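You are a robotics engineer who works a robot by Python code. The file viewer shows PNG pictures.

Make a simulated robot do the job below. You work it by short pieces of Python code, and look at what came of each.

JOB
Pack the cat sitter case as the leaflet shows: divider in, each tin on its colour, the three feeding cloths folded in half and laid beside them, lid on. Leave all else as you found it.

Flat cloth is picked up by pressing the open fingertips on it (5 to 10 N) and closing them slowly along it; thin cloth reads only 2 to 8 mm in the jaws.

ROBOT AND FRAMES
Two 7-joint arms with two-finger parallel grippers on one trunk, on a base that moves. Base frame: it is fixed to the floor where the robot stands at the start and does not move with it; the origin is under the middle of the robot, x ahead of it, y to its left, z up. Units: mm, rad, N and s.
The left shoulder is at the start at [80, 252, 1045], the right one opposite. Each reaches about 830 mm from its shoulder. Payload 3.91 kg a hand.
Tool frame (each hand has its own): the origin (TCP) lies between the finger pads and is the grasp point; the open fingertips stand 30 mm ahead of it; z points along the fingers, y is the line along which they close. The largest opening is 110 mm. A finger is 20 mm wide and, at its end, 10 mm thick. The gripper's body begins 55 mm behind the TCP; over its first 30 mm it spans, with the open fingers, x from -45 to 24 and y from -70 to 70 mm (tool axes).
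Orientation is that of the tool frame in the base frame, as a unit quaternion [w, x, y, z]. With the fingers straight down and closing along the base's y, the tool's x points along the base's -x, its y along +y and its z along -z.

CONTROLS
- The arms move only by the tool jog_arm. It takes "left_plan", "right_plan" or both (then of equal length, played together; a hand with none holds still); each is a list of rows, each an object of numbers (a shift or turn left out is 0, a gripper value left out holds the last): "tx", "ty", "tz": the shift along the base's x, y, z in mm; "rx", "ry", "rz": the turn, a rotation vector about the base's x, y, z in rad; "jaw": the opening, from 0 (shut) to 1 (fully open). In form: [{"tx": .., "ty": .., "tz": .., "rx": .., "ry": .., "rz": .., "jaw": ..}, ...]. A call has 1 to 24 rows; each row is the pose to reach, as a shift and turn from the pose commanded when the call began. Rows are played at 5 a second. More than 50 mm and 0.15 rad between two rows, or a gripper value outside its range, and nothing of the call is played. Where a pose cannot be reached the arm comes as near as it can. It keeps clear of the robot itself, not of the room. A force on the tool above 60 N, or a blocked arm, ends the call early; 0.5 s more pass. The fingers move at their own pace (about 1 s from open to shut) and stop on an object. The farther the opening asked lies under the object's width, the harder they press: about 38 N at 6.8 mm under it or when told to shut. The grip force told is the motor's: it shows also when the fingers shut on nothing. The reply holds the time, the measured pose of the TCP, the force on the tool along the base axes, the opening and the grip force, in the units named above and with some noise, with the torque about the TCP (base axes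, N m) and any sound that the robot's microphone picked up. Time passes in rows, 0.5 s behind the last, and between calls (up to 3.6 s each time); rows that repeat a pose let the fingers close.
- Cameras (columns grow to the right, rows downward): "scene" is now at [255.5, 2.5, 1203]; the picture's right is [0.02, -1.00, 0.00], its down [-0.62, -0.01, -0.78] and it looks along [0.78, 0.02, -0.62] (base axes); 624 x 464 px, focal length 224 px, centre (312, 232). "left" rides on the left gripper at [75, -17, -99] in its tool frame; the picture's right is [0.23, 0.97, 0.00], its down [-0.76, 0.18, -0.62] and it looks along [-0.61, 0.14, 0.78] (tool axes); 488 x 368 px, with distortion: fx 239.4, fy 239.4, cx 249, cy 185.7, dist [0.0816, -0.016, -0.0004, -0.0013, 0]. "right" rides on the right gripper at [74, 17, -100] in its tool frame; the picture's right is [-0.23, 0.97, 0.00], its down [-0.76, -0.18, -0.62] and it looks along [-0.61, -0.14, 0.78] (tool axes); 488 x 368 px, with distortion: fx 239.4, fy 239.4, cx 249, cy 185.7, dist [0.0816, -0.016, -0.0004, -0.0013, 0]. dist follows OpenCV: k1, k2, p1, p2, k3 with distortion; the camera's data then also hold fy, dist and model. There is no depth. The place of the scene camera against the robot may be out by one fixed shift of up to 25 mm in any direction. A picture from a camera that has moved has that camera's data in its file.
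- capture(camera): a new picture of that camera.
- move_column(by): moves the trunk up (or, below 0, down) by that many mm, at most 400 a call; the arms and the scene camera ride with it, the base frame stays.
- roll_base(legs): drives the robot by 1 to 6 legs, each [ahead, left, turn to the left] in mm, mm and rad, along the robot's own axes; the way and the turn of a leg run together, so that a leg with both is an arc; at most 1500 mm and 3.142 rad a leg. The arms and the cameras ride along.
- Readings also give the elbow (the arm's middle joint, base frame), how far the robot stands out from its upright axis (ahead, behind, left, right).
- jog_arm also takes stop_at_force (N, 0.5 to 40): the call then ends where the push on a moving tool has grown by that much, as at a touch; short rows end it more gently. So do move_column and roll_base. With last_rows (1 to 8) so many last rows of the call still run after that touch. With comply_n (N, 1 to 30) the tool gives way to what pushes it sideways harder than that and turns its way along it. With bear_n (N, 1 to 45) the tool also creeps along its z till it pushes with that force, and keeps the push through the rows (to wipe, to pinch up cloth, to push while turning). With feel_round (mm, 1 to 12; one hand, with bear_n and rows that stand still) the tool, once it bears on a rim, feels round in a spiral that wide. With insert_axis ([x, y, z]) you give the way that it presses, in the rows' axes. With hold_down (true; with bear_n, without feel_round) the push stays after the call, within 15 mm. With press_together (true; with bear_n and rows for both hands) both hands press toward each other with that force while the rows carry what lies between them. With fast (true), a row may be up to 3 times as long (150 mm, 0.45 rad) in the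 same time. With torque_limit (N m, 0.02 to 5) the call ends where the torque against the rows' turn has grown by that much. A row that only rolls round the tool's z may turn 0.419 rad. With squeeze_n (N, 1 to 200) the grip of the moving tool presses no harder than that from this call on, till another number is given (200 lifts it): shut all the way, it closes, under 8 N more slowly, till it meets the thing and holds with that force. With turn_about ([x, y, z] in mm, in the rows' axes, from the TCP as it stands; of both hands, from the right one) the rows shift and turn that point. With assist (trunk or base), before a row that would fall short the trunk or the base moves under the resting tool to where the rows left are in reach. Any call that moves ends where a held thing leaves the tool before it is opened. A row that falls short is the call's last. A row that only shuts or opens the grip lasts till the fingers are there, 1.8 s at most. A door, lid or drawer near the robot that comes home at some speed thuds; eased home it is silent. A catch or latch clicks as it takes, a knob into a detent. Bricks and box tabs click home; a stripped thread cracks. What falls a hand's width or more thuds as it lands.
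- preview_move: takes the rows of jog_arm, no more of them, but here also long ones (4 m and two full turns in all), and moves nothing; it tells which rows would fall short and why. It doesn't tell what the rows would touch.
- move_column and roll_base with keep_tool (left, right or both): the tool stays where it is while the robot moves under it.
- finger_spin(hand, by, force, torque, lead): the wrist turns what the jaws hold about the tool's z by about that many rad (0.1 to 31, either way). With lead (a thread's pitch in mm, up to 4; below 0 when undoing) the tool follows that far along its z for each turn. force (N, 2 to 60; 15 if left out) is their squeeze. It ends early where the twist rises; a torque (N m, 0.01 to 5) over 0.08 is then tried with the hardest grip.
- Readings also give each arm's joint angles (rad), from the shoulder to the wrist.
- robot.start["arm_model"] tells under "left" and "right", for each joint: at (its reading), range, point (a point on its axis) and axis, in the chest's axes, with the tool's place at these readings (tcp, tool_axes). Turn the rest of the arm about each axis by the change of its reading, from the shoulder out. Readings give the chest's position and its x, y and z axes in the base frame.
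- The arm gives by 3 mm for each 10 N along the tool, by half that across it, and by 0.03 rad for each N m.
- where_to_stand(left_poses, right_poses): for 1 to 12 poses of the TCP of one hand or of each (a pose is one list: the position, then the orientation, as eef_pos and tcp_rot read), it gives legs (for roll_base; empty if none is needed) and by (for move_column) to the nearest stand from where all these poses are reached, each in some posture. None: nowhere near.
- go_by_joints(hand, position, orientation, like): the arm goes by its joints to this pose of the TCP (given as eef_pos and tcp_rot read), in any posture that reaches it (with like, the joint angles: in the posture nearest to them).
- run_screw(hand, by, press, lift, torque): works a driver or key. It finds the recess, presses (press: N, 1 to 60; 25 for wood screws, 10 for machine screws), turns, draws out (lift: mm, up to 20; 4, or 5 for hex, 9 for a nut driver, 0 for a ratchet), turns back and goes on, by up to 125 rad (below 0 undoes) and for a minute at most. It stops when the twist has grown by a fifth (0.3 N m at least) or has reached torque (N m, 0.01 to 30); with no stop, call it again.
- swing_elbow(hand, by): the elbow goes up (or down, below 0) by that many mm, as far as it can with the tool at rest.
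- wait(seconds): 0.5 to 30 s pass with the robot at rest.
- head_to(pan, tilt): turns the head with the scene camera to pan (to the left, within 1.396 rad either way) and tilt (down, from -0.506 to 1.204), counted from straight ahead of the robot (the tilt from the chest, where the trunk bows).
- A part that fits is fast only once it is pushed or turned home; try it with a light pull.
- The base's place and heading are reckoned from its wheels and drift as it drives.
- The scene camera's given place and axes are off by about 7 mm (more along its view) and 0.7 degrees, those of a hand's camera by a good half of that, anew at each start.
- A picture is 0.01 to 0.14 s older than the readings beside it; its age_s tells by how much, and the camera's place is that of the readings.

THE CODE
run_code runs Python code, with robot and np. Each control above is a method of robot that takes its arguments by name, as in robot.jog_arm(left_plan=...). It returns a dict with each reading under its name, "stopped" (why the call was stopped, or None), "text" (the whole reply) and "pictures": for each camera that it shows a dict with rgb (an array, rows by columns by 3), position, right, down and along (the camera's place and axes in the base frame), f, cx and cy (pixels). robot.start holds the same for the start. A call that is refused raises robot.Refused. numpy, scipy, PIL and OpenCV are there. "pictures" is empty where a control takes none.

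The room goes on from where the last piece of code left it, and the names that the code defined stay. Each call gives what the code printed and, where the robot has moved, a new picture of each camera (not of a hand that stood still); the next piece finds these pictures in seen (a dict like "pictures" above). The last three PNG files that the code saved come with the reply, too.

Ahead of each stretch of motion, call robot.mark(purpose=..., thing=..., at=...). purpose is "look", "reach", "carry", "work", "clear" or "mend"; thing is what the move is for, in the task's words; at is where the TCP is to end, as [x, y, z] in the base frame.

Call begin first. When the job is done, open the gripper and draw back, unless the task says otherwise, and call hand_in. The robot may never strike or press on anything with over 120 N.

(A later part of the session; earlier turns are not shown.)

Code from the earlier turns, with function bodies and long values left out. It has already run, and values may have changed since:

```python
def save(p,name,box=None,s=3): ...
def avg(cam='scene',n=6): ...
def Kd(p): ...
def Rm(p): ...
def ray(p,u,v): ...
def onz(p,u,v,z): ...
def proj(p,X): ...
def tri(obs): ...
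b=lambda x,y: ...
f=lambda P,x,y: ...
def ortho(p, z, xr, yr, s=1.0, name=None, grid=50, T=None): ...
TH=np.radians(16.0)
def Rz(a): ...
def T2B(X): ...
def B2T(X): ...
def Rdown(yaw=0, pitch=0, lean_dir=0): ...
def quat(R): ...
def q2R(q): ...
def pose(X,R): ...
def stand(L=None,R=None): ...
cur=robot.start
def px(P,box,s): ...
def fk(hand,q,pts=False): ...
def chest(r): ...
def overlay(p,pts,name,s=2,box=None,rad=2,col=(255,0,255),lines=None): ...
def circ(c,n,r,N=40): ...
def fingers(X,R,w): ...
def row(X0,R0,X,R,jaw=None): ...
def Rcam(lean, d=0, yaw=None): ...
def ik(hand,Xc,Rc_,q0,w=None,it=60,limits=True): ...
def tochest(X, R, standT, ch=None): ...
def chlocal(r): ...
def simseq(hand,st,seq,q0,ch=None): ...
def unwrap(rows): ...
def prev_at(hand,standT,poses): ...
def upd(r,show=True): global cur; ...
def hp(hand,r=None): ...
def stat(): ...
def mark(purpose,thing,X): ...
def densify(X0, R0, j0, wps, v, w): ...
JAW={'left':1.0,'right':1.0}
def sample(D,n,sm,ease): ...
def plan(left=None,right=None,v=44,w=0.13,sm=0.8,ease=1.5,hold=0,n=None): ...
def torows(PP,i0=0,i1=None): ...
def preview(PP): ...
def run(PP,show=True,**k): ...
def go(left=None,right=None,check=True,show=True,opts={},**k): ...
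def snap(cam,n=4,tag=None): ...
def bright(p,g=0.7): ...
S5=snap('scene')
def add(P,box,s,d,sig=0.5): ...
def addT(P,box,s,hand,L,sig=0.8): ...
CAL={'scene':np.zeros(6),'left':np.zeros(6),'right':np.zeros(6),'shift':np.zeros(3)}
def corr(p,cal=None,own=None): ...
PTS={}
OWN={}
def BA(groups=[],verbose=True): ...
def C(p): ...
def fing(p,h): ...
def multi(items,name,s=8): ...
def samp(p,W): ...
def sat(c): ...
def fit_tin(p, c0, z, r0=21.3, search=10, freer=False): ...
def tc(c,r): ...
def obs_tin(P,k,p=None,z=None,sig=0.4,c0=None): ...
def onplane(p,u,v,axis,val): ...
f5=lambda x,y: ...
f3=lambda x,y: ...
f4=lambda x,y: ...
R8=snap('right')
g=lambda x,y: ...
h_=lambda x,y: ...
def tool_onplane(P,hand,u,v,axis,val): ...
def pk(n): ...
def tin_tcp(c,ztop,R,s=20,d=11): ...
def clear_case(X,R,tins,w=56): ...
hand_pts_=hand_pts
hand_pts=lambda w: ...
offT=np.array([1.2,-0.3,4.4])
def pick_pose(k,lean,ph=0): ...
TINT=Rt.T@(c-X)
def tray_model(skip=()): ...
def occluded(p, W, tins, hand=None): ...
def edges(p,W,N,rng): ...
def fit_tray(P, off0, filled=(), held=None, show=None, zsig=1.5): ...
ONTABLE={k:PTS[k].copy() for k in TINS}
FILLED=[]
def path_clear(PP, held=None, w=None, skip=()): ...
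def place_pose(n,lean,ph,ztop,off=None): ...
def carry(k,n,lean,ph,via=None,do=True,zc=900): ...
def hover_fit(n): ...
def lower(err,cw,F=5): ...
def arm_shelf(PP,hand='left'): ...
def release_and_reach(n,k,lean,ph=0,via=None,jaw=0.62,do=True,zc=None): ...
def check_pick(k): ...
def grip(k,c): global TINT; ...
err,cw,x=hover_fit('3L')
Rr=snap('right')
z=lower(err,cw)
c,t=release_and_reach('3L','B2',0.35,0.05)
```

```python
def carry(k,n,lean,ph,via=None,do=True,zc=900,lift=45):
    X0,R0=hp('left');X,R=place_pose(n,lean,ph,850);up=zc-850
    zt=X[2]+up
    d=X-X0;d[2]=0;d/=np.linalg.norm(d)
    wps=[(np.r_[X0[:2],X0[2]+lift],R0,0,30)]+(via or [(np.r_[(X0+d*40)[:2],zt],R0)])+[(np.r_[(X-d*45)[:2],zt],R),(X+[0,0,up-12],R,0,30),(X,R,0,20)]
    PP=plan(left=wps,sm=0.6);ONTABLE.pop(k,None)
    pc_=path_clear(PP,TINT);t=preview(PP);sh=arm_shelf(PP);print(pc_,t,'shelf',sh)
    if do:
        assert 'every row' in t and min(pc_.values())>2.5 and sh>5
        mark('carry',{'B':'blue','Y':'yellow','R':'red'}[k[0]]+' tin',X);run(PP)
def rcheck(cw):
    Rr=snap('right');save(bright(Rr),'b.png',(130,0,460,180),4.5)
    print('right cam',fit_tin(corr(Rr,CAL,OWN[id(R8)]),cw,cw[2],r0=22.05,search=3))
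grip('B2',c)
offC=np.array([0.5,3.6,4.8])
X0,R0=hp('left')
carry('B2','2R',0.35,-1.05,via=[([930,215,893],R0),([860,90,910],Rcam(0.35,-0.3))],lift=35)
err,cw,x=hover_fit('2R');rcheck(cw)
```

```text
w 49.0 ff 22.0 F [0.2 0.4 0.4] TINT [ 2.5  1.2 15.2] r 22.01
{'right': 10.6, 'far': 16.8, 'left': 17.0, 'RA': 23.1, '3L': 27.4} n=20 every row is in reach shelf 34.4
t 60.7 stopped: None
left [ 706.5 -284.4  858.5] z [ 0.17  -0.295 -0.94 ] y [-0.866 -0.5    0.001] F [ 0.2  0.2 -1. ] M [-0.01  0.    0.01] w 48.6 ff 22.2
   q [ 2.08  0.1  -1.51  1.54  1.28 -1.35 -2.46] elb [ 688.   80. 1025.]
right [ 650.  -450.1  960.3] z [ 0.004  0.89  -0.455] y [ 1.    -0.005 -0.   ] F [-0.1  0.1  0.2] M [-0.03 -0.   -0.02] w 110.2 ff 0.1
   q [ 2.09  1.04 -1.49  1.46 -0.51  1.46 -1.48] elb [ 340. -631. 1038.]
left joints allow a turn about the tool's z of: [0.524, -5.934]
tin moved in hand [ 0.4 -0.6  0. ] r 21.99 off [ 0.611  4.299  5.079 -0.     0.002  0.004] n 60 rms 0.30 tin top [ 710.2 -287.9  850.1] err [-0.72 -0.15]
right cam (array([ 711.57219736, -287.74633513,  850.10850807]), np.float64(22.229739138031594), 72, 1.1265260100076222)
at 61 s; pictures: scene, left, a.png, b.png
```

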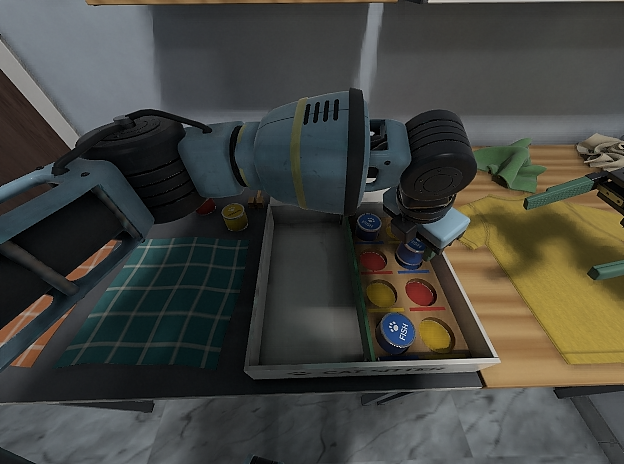

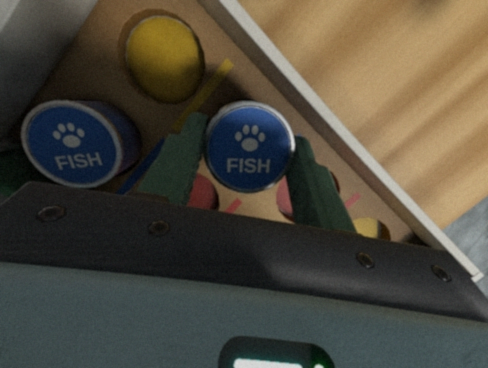

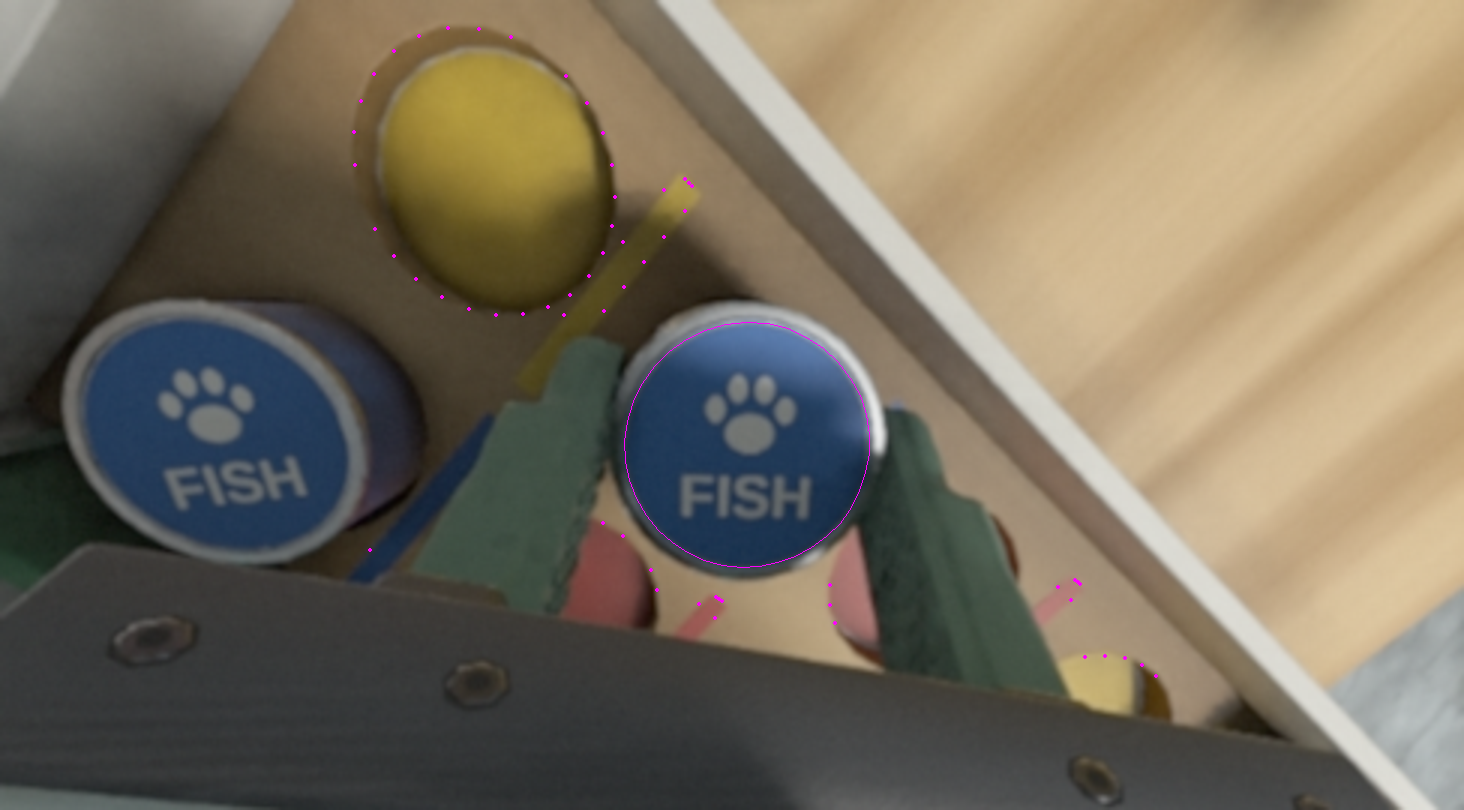

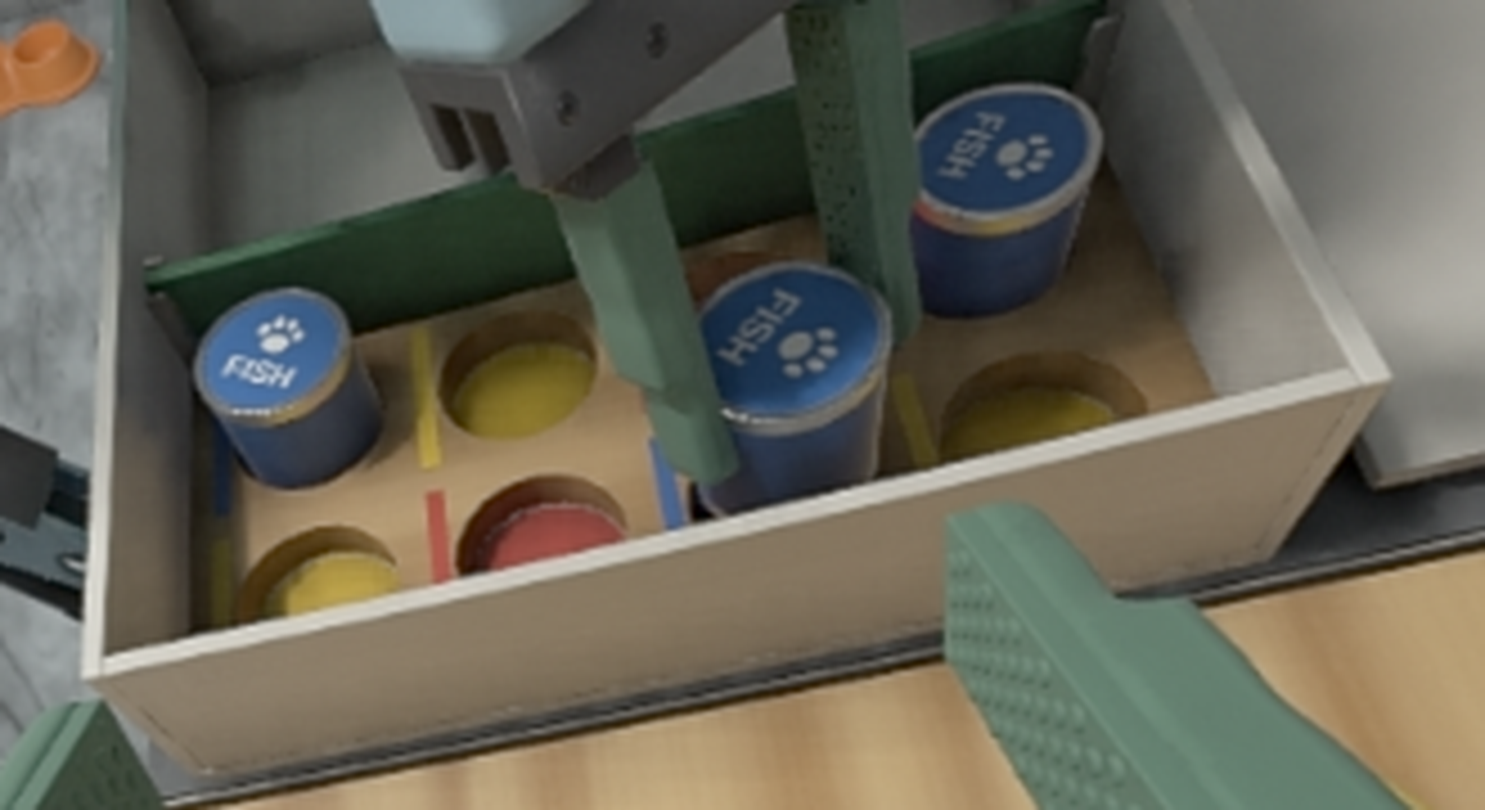

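```python
z=lower(np.array([-1.0,-0.15]),cw)
assert z<831
c,t=release_and_reach('2R','Y1',0.1,0.0,zc=895)
```

```text
stopped: stopped in row 6 (left hand): the force on the tool changed by as much as was asked; the commanded pose now lies on the row's line, as far along as the tool got top z 827.7 xy err [0.3 0.2] F [0.  0.1 0.3]
{'Y1': 6.8, 'right': 9.3, 'left': 12.9, 'stand': 13.6, 'far': 13.8} n=16 every row is in reach shelf 97.2
t 66.8 stopped: None
left [829.9  74.6 831.1] z [ 0.099  0.002 -0.995] y [-0.008 -1.    -0.003] F [0.1 0.3 0.3] M [-0.03 -0.    0.  ] w 68.8 ff 0.0
   q [ 2.01  0.9  -1.46  1.76  1.4  -1.54 -2.02] elb [ 652.  339. 1019.]
right [ 649.9 -450.   960.5] z [ 0.004  0.89  -0.455] y [ 1.    -0.005 -0.   ] F [0.1 0.2 0.3] M [-0.04  0.01  0.  ] w 110.2 ff 0.0
   q [ 2.09  1.04 -1.49  1.45 -0.51  1.46 -1.48] elb [ 340. -631. 1039.]
left joints allow a turn about the tool's z of: [0.873, -5.061]
tin at [830.5  73.4 816.1] r 21.87 72 rms 0.14 grip point in tool (want 0,1.3,22) [-1.6  1.2 21.9]
at 67 s; pictures: scene, left
```

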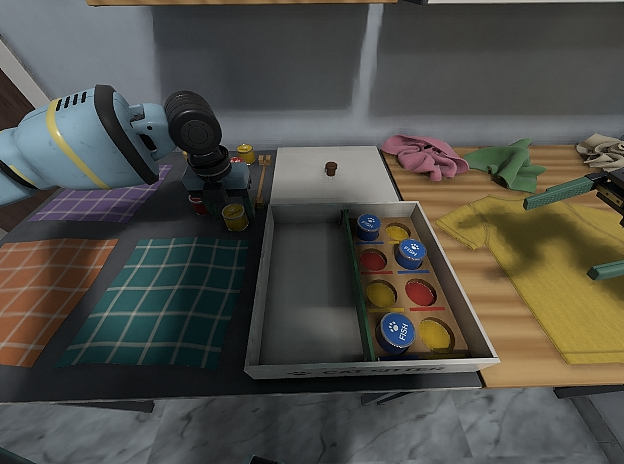

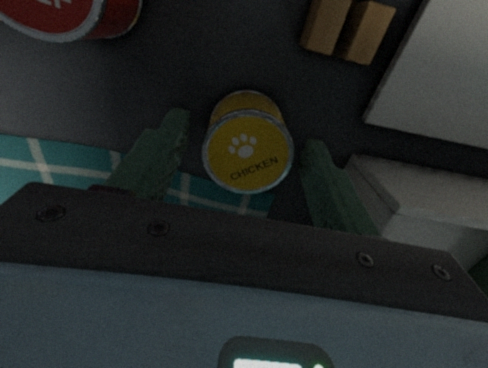

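```python
grip('Y1',c)
offC=np.array([1.7,4.0,4.2])
carry('Y1','0R',0.1,-0.77)
err,cw,x=hover_fit('0R');rcheck(cw)
```

```text
w 49.0 ff 21.7 F [0.2 0.2 0.4] TINT [-0.7  1.  14.9] r 21.89
{'stand': 2.5, 'right': 4.6, 'near': 11.5, 'left': 16.2, '0L': 20.1} n=16 every row is in reach shelf 93.1
Traceback (most recent call last):
  File "code49", line 4, in <module>
    carry('Y1','0R',0.1,-0.77)
    ~~~~~^^^^^^^^^^^^^^^^^^^^^
  File "code47", line 10, in carry
    assert 'every row' in t and min(pc_.values())>2.5 and sh>5
           ^^^^^^^^^^^^^^^^^^^^^^^^^^^^^^^^^^^^^^^^^^^^^^^^^^^
AssertionError
at 68 s; pictures: scene, left
```

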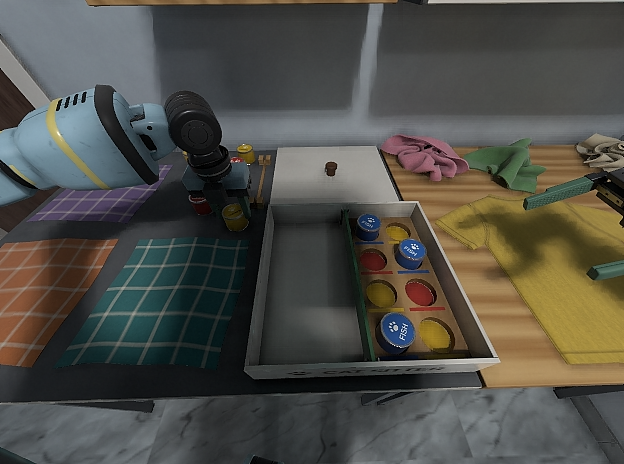

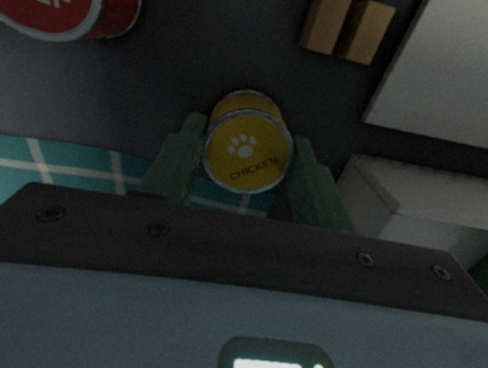

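```python
import inspect
_pc=path_clear
def path_clear(*a,**k):
    d=_pc(*a,**k)
    if 'stand' in d and hp('left')[0][0]<850 and hp('left')[0][1]>0: d['stand']+=15
    return d
carry('Y1','0R',0.1,-0.77)
path_clear=_pc
err,cw,x=hover_fit('0R');rcheck(cw)
```

```text
{'stand': 17.5, 'right': 4.6, 'near': 11.5, 'left': 16.2, '0L': 20.1} n=16 every row is in reach shelf 93.1
t 71.7 stopped: None
left [ 565.1 -291.   861. ] z [ 0.072 -0.067 -0.995] y [-0.691 -0.723 -0.002] F [-0.1  0.1 -0.7] M [-0.01 -0.01  0.01] w 49.0 ff 22.7
   q [ 2.11 -0.13 -1.53  1.63  1.44 -1.59 -1.88] elb [ 660.   10. 1037.]
right [ 649.9 -450.   960.5] z [ 0.004  0.89  -0.455] y [ 1.    -0.005 -0.   ] F [-0.1  0.1 -0.1] M [-0.   -0.01  0.  ] w 110.2 ff 0.0
   q [ 2.09  1.04 -1.49  1.45 -0.51  1.46 -1.48] elb [ 340. -631. 1038.]
left joints allow a turn about the tool's z of: [1.047, -4.887]
tin moved in hand [ 0.  -0.2  0. ] r 22.23 off [ 0.812  4.25   3.69  -0.001  0.     0.001] n 95 rms 0.27 tin top [ 565.8 -288.2  849.8] err [0.6  0.18]
right cam (array([ 565.01795947, -287.27137596,  849.82190938]), np.float64(22.697844514108144), 72, 0.5722173546593377)
at 72 s; pictures: scene, left, a.png, b.png
```

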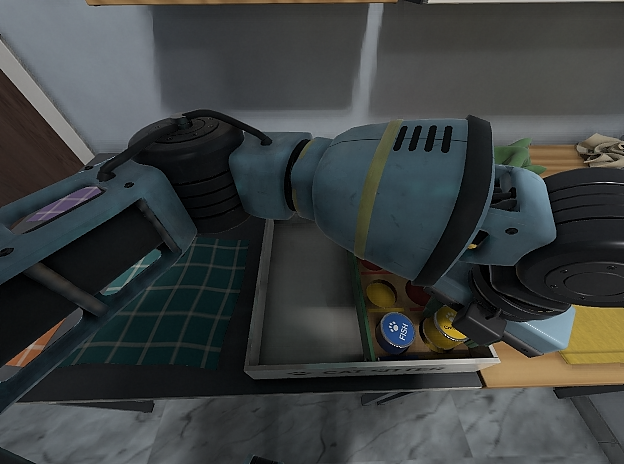

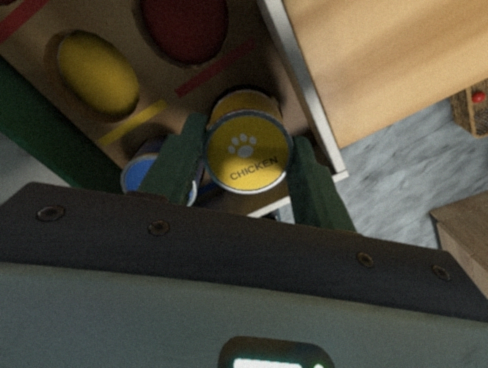

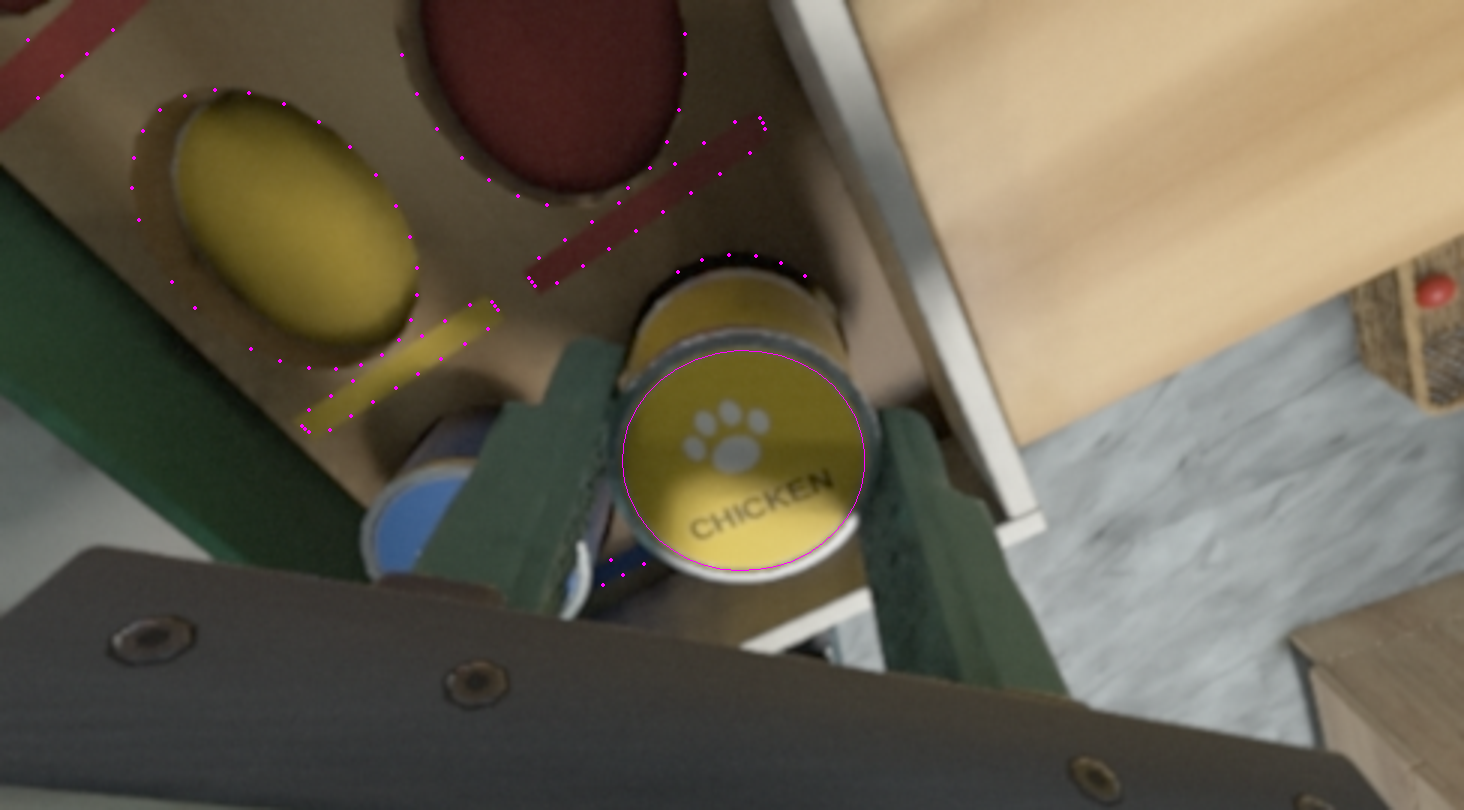

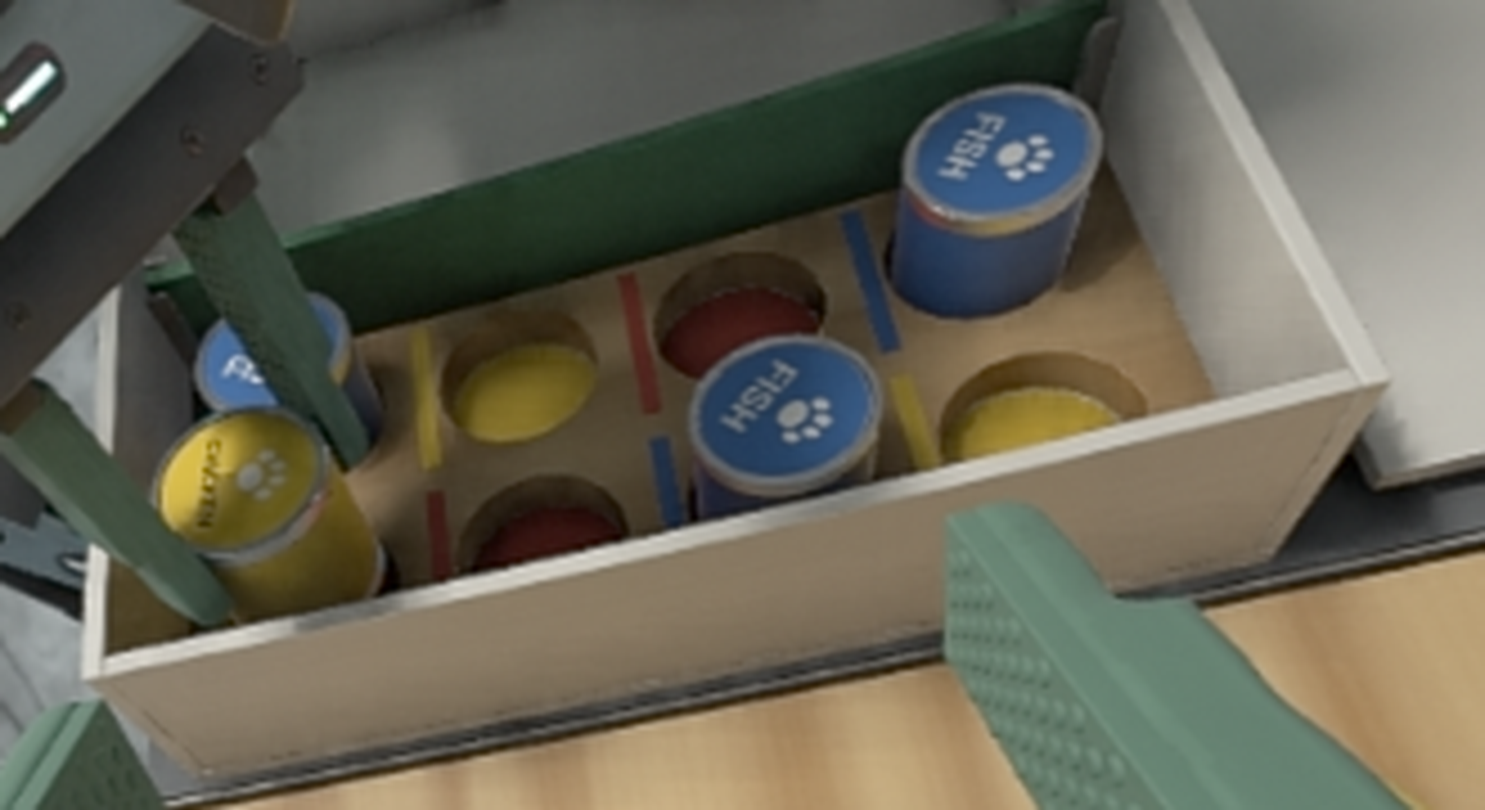

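```python
z=lower(np.array([0.7,0.1]),cw)
assert z<831
FILLED.append('0R');JAW['left']=0.505
release_and_reach('0R','Y2',0.62,0.05,via=[([800,60,895],Rcam(0.45,-0.25),0.62),([940,205,885],Rcam(0.62,0.0),0.62)],do=False,zc=895)
JAW['left']=0
```

```text
stopped: stopped in row 6 (left hand): the force on the tool changed by as much as was asked; the commanded pose now lies on the row's line, as far along as the tool got top z 826.6 xy err [-0.5  0.2] F [-0.1  0.4  0.5]
{'right': 1.0, 'near': 5.6, 'Y2': 6.8, '0L': 16.7, 'left': 27.0} n=24 every row is in reach shelf 40.7
at 74 s; pictures: scene, left
```

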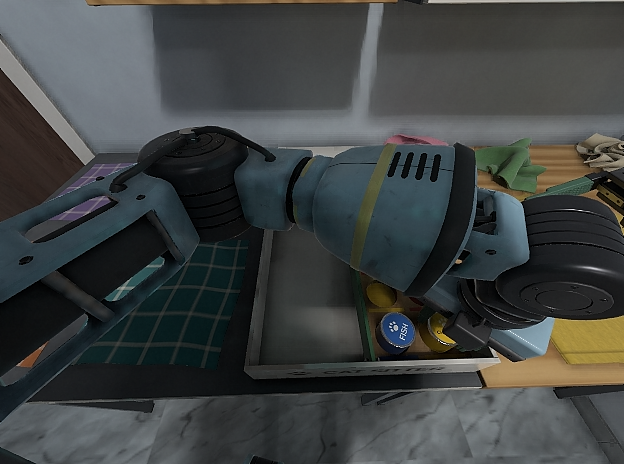

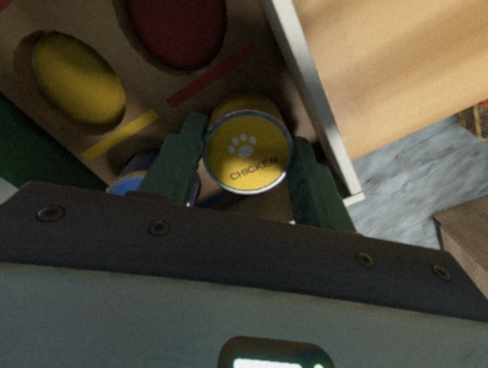

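```python
def offat(X): return np.array([0.9,np.interp(X[1],[-290,-200,150,250],[4.2,3.4,0.6,-0.3]),4.4])
def path_clear(PP,held=None,w=None,skip=()):
    L=[hp('left')+(JAW['left'],)]+PP['left'];best={}
    th=np.linspace(0,2*np.pi,24,endpoint=False)
    for (Xa,Ra,ja),(Xb,Rb,jb) in zip(L[:-1],L[1:]):
        for u in (0.25,0.5,0.75,1):
            X=Xa+(Xb-Xa)*u;X=X+offat(X);Rt=Rz(-TH)@(Ra if u<.5 else Rb)
            W=X+hand_pts_(w or max(50,110*(ja+(jb-ja)*u)))@Rt.T
            if held is not None:
                c=X+Rt@held;W=np.vstack([W,c+np.stack([25*np.cos(th),25*np.sin(th),0*th-43],1)])
            def box(lo,hi): return np.linalg.norm(np.maximum(np.maximum(np.array(lo)-W,W-np.array(hi)),0),axis=1).min()
            c={'near':box([518,-334,0],[524,-5,840.5]),'far':box([823.5,-334,0],[830,-5,840.5]),'right':box([518,-334,0],[830,-327.5,840.5]),'left':box([518,-12,0],[830,-5,840.5]),'div':box([518,-177,0],[830,-170,829]),'stand':box([870,15,0],[1125,58,800]),'wall':box([1150,-999,0],[1300,999,2000]),'knob':box([980,-185,0],[1020,-145,830])}
            for n,(cc,zt) in [(n,(pk(n),828)) for n in FILLED]+[(k,(v[:2],820)) for k,v in ONTABLE.items()]:
                if n in skip: continue
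                c[n]=np.hypot(np.maximum(np.linalg.norm(W[:,:2]-cc,axis=1)-25,0),np.maximum(W[:,2]-zt,0)).min()
            for k,v in c.items(): best[k]=min(best.get(k,1e9),v)
    return {k:round(float(v),1) for k,v in sorted(best.items(),key=lambda kv:kv[1])[:5]}
c,t=release_and_reach('0R','Y2',0.62,0.05,via=[([800,60,895],Rcam(0.45,-0.25),0.62),([940,205,885],Rcam(0.62,0.0),0.62)],zc=895)
```

```text
{'right': 3.2, 'near': 5.9, 'Y2': 8.4, '0L': 14.9, 'left': 27.0} n=24 every row is in reach shelf 40.6
t 79.4 stopped: None
left [1086.7  253.6  827. ] z [ 0.581  0.032 -0.813] y [ 0.049 -0.999 -0.004] F [0.3 0.5 0.2] M [-0.03  0.01 -0.03] w 68.0 ff 0.1
   q [ 1.97  0.75 -1.41  0.74  1.23 -0.92 -2.76] elb [ 672.  295. 1006.]
right [ 649.9 -450.   960.5] z [ 0.004  0.89  -0.455] y [ 1.    -0.005 -0.   ] F [ 0.1 -0.   0.3] M [-0.04  0.02  0.01] w 110.2 ff 0.0
   q [ 2.09  1.04 -1.49  1.45 -0.51  1.46 -1.48] elb [ 340. -631. 1038.]
left joints allow a turn about the tool's z of: [0.175, -5.934]
tin at [1100.3  252.2  816.1] r 22.14 72 rms 0.11 grip point in tool (want 0,1.3,22) [ 0.6  2.2 22.4]
at 79 s; pictures: scene, left
```

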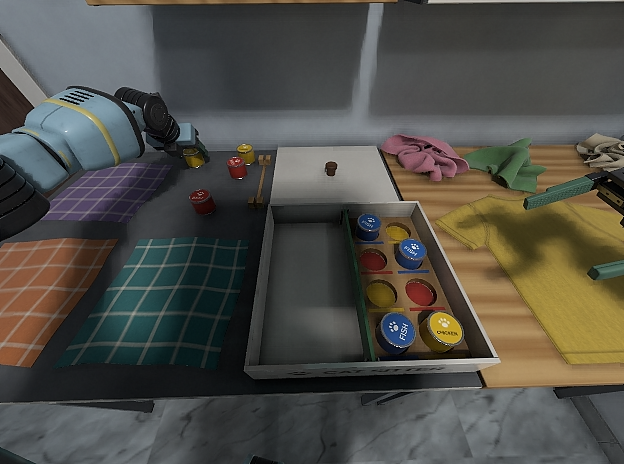

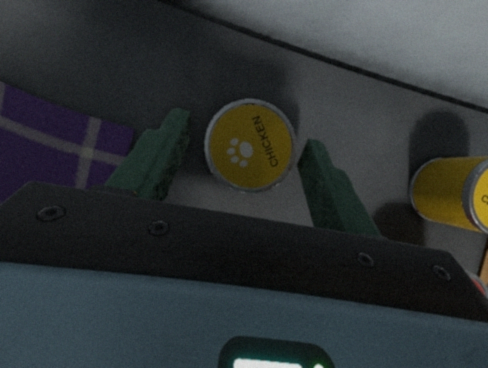

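```python
grip('Y2',c)
offC=np.array([0.8,3.5,4.4])
X0,R0=hp('left')
carry('Y2','1L',0.62,-1.55,via=[([1020,235,880],R0),([880,120,905],Rcam(0.62,-0.5))],lift=28)
err,cw,x=hover_fit('1L');rcheck(cw)
```

```text
w 49.0 ff 22.2 F [0.3 0.3 0.3] TINT [ 4.6  1.4 16.7] r 22.17
{'0L': 13.5, 'far': 15.5, 'left': 15.5, 'div': 16.5, 'wall': 23.8} n=20 every row is in reach shelf 46.7
t 85.2 stopped: None
left [ 637.8 -208.5  856. ] z [ 0.009 -0.582 -0.813] y [-1.    -0.021  0.004] F [ 0.2  0.  -1.1] M [-0.01 -0.01  0.02] w 49.0 ff 22.3
   q [ 2.01  0.48 -1.54  2.07  1.24 -1.01 -2.77] elb [ 696.  205. 1004.]
right [ 649.9 -450.   960.4] z [ 0.004  0.89  -0.455] y [ 1.    -0.005 -0.   ] F [ 0.3 -0.1  0.2] M [-0.03  0.02  0.03] w 110.2 ff 0.0
   q [ 2.1   1.04 -1.48  1.46 -0.51  1.46 -1.48] elb [ 341. -631. 1037.]
left joints allow a turn about the tool's z of: [0.349, -6.283]
tin moved in hand [ 0.4 -0.5  0. ] r 22.39 off [ 3.326  3.863  4.637 -0.001 -0.     0.006] n 129 rms 0.26 tin top [ 640.5 -218.7  849.8] err [-2.51  0.1 ]
right cam (array([ 640.57703569, -215.9166324 ,  849.7860239 ]), np.float64(23.19507446239925), 72, 0.4654432682019918)
at 85 s; pictures: scene, left, a.png, b.png
```

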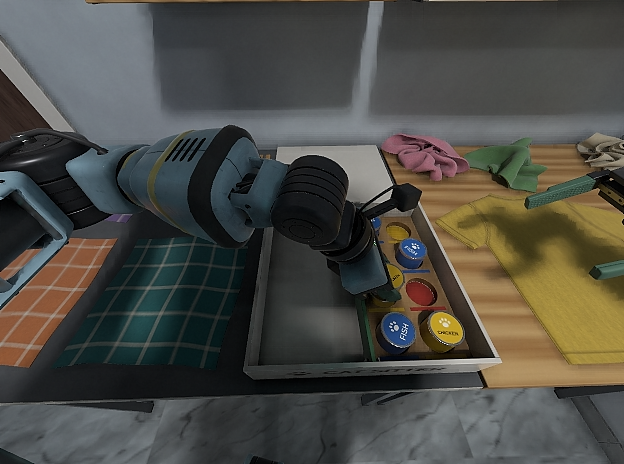

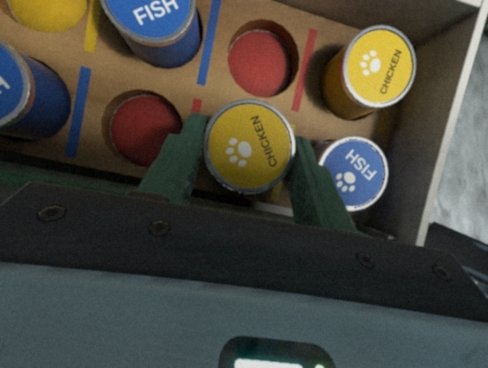

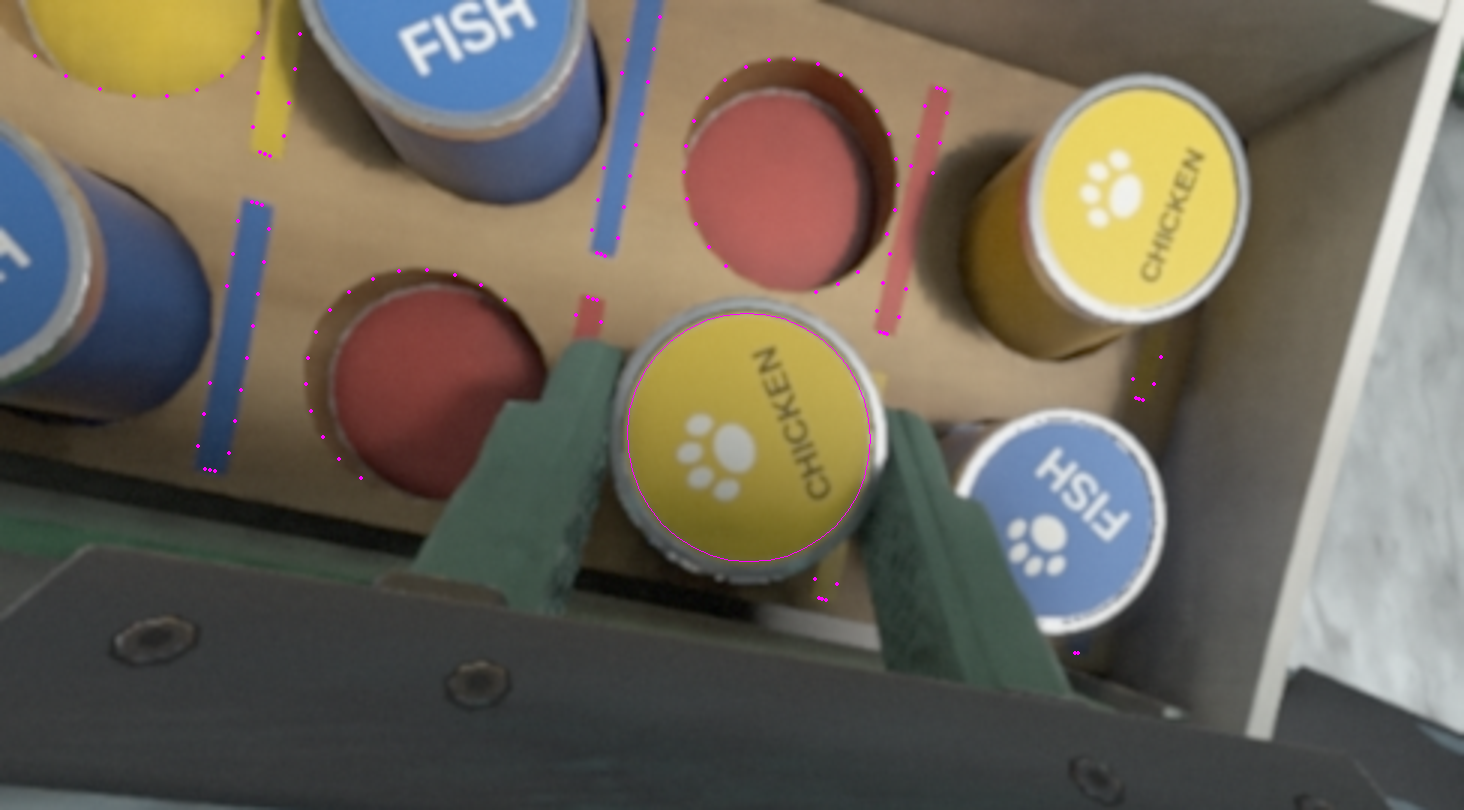

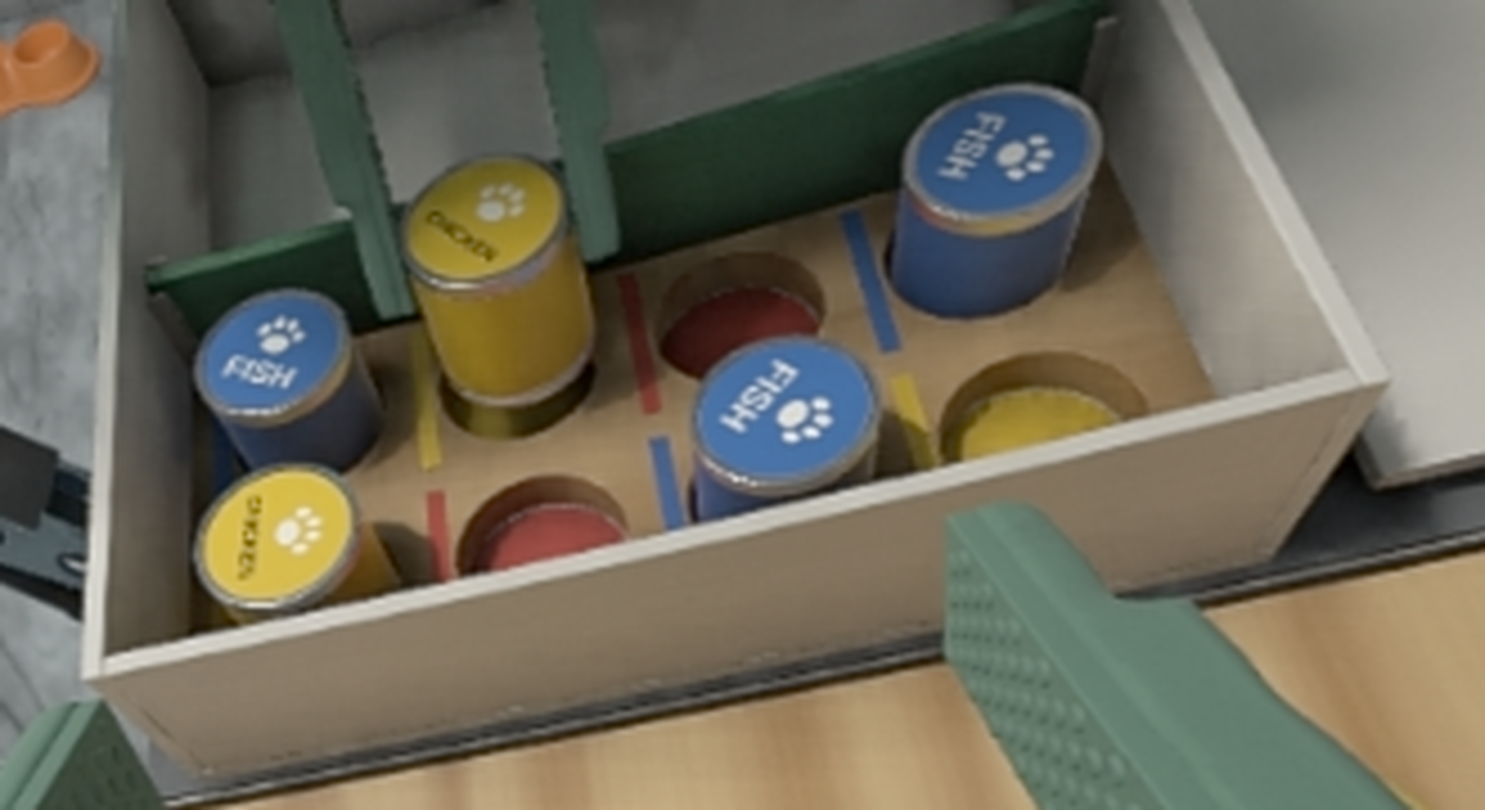

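```python
z=lower(err,cw)
assert z<831
B=px(C(S5),(60,110),5)
for xy in [(992,267),(1054,267),(940,484),(1012,484)]: print('foot',B2T(onz(*B(*xy),777)).round(1))
for xy in [(990,247),(994,225),(1054,222)]: print('top?',B2T(onz(*B(*xy),795)).round(1))
FILLED.append('1L');JAW['left']=0.505
release_and_reach('1L','Y3',0.62,0.0,via=[([820,-60,895],Rcam(0.62,-0.7),0.59),([980,70,888],Rcam(0.62,-0.1),0.59)],jaw=0.59,do=False,zc=890)
JAW['left']=0
```

```text
stopped: stopped in row 7 (left hand): the force on the tool changed by as much as was asked; the commanded pose now lies on the row's line, as far along as the tool got top z 826.7 xy err [0.4 0.1] F [0.2 0.1 0.3]
foot [1089.1   58.6  777. ]
foot [1087.8   20.   777. ]
foot [890.6  59.9 777. ]
foot [889.4  23.3 777. ]
top? [1082.1   55.7  795. ]
top? [1107.3   56.4  795. ]
top? [1109.7   19.4  795. ]
{'stand': 1.2, 'Y3': 6.1, '0L': 7.6, 'div': 18.1, 'wall': 27.1} n=20 every row is in reach shelf 39.2
at 87 s; pictures: scene, left
```

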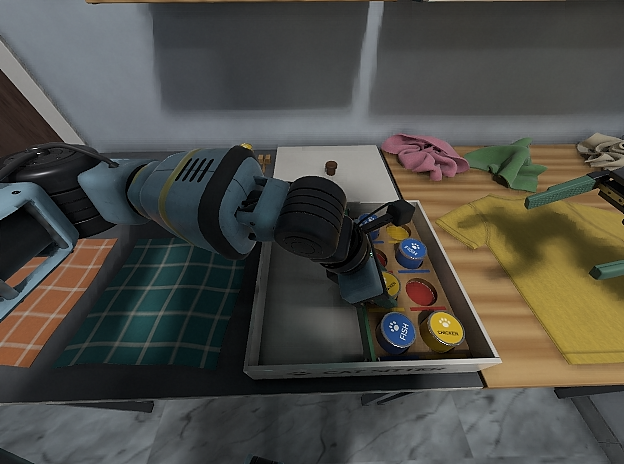

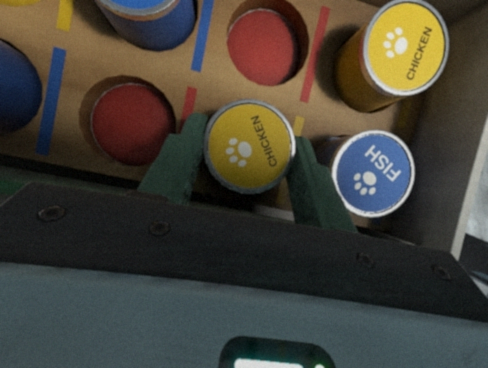

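```python
_pc2=path_clear
def path_clear(*a,**k):
    d=_pc2(*a,**k)
    if 'stand' in d: d['stand']+=6   # box was drawn 9 mm too high
    return d
c,t=release_and_reach('1L','Y3',0.62,0.0,via=[([820,-60,895],Rcam(0.62,-0.7),0.59),([980,70,888],Rcam(0.62,-0.1),0.59)],jaw=0.59,zc=890)
```

```text
{'stand': 7.2, 'Y3': 6.1, '0L': 7.6, 'div': 18.1, 'wall': 27.1} n=20 every row is in reach shelf 39.2
t 92.4 stopped: None
left [1096.5   95.8  827.3] z [ 0.582 -0.001 -0.813] y [-0.001 -1.     0.001] F [0.3 0.6 0.3] M [-0.02  0.03 -0.03] w 64.4 ff 0.1
   q [ 2.    0.46 -1.41  0.64  1.11 -0.97 -2.59] elb [ 696.  202. 1002.]
right [ 649.9 -450.1  960.5] z [ 0.004  0.89  -0.455] y [ 1.    -0.005 -0.   ] F [0.1 0.2 0.1] M [-0.04  0.02  0.01] w 110.2 ff 0.0
   q [ 2.1   1.04 -1.48  1.46 -0.51  1.46 -1.47] elb [ 341. -631. 1036.]
left joints allow a turn about the tool's z of: [0.349, -5.76]
tin at [1110.7   93.5  816.1] r 22.14 72 rms 0.07 grip point in tool (want 0,1.3,22) [ 0.9  2.3 23.1]
at 92 s; pictures: scene, left
```

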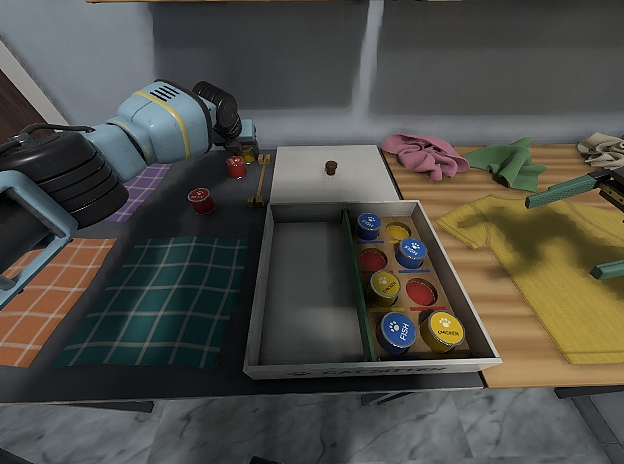

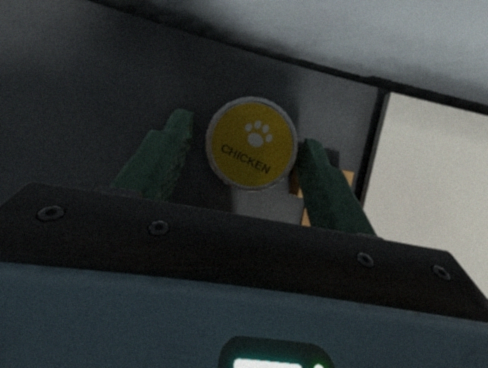

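```python
grip('Y3',c)
offC=np.array([0.8,4.0,5.0])
X0,R0=hp('left')
carry('Y3','3R',0.62,-0.88,via=[([1050,30,886],R0),([900,-150,903],Rcam(0.62,-0.55))],lift=50)
err,cw,x=hover_fit('3R');rcheck(cw)
```

```text
w 49.0 ff 22.1 F [0.6 0.2 0.3] TINT [ 5.   1.2 17.5] r 22.14
{'stand': 12.0, 'far': 7.4, 'right': 9.5, 'wall': 13.4, '3L': 19.0} n=17 every row is in reach shelf 34.9
t 97.3 stopped: None
left [ 771.7 -280.1  855.5] z [ 0.371 -0.446 -0.815] y [-0.77  -0.637 -0.002] F [ 0.3  0.3 -1. ] M [-0.01 -0.01  0.  ] w 49.0 ff 22.4
   q [ 2.05  0.2  -1.54  1.57  1.01 -1.15 -2.28] elb [ 695.  113. 1010.]
right [ 649.9 -450.1  960.4] z [ 0.004  0.89  -0.455] y [ 1.    -0.005 -0.   ] F [0.2 0.5 0.2] M [-0.05  0.03  0.03] w 110.2 ff 0.2
   q [ 2.1   1.04 -1.48  1.46 -0.51  1.46 -1.47] elb [ 341. -631. 1036.]
left joints allow a turn about the tool's z of: [0.873, -4.887]
tin moved in hand [ 0.5 -0.5  0. ] r 22.58 off [ 1.11   4.     4.964  0.    -0.     0.   ] n 4 rms 0.16 tin top [ 781.5 -288.3  849.1] err [-0.46  0.31]
right cam (array([ 782.78353264, -285.00289862,  849.12394265]), np.float64(23.11468245403413), 60, 0.8139302940290266)
at 97 s; pictures: scene, left, a.png, b.png
```

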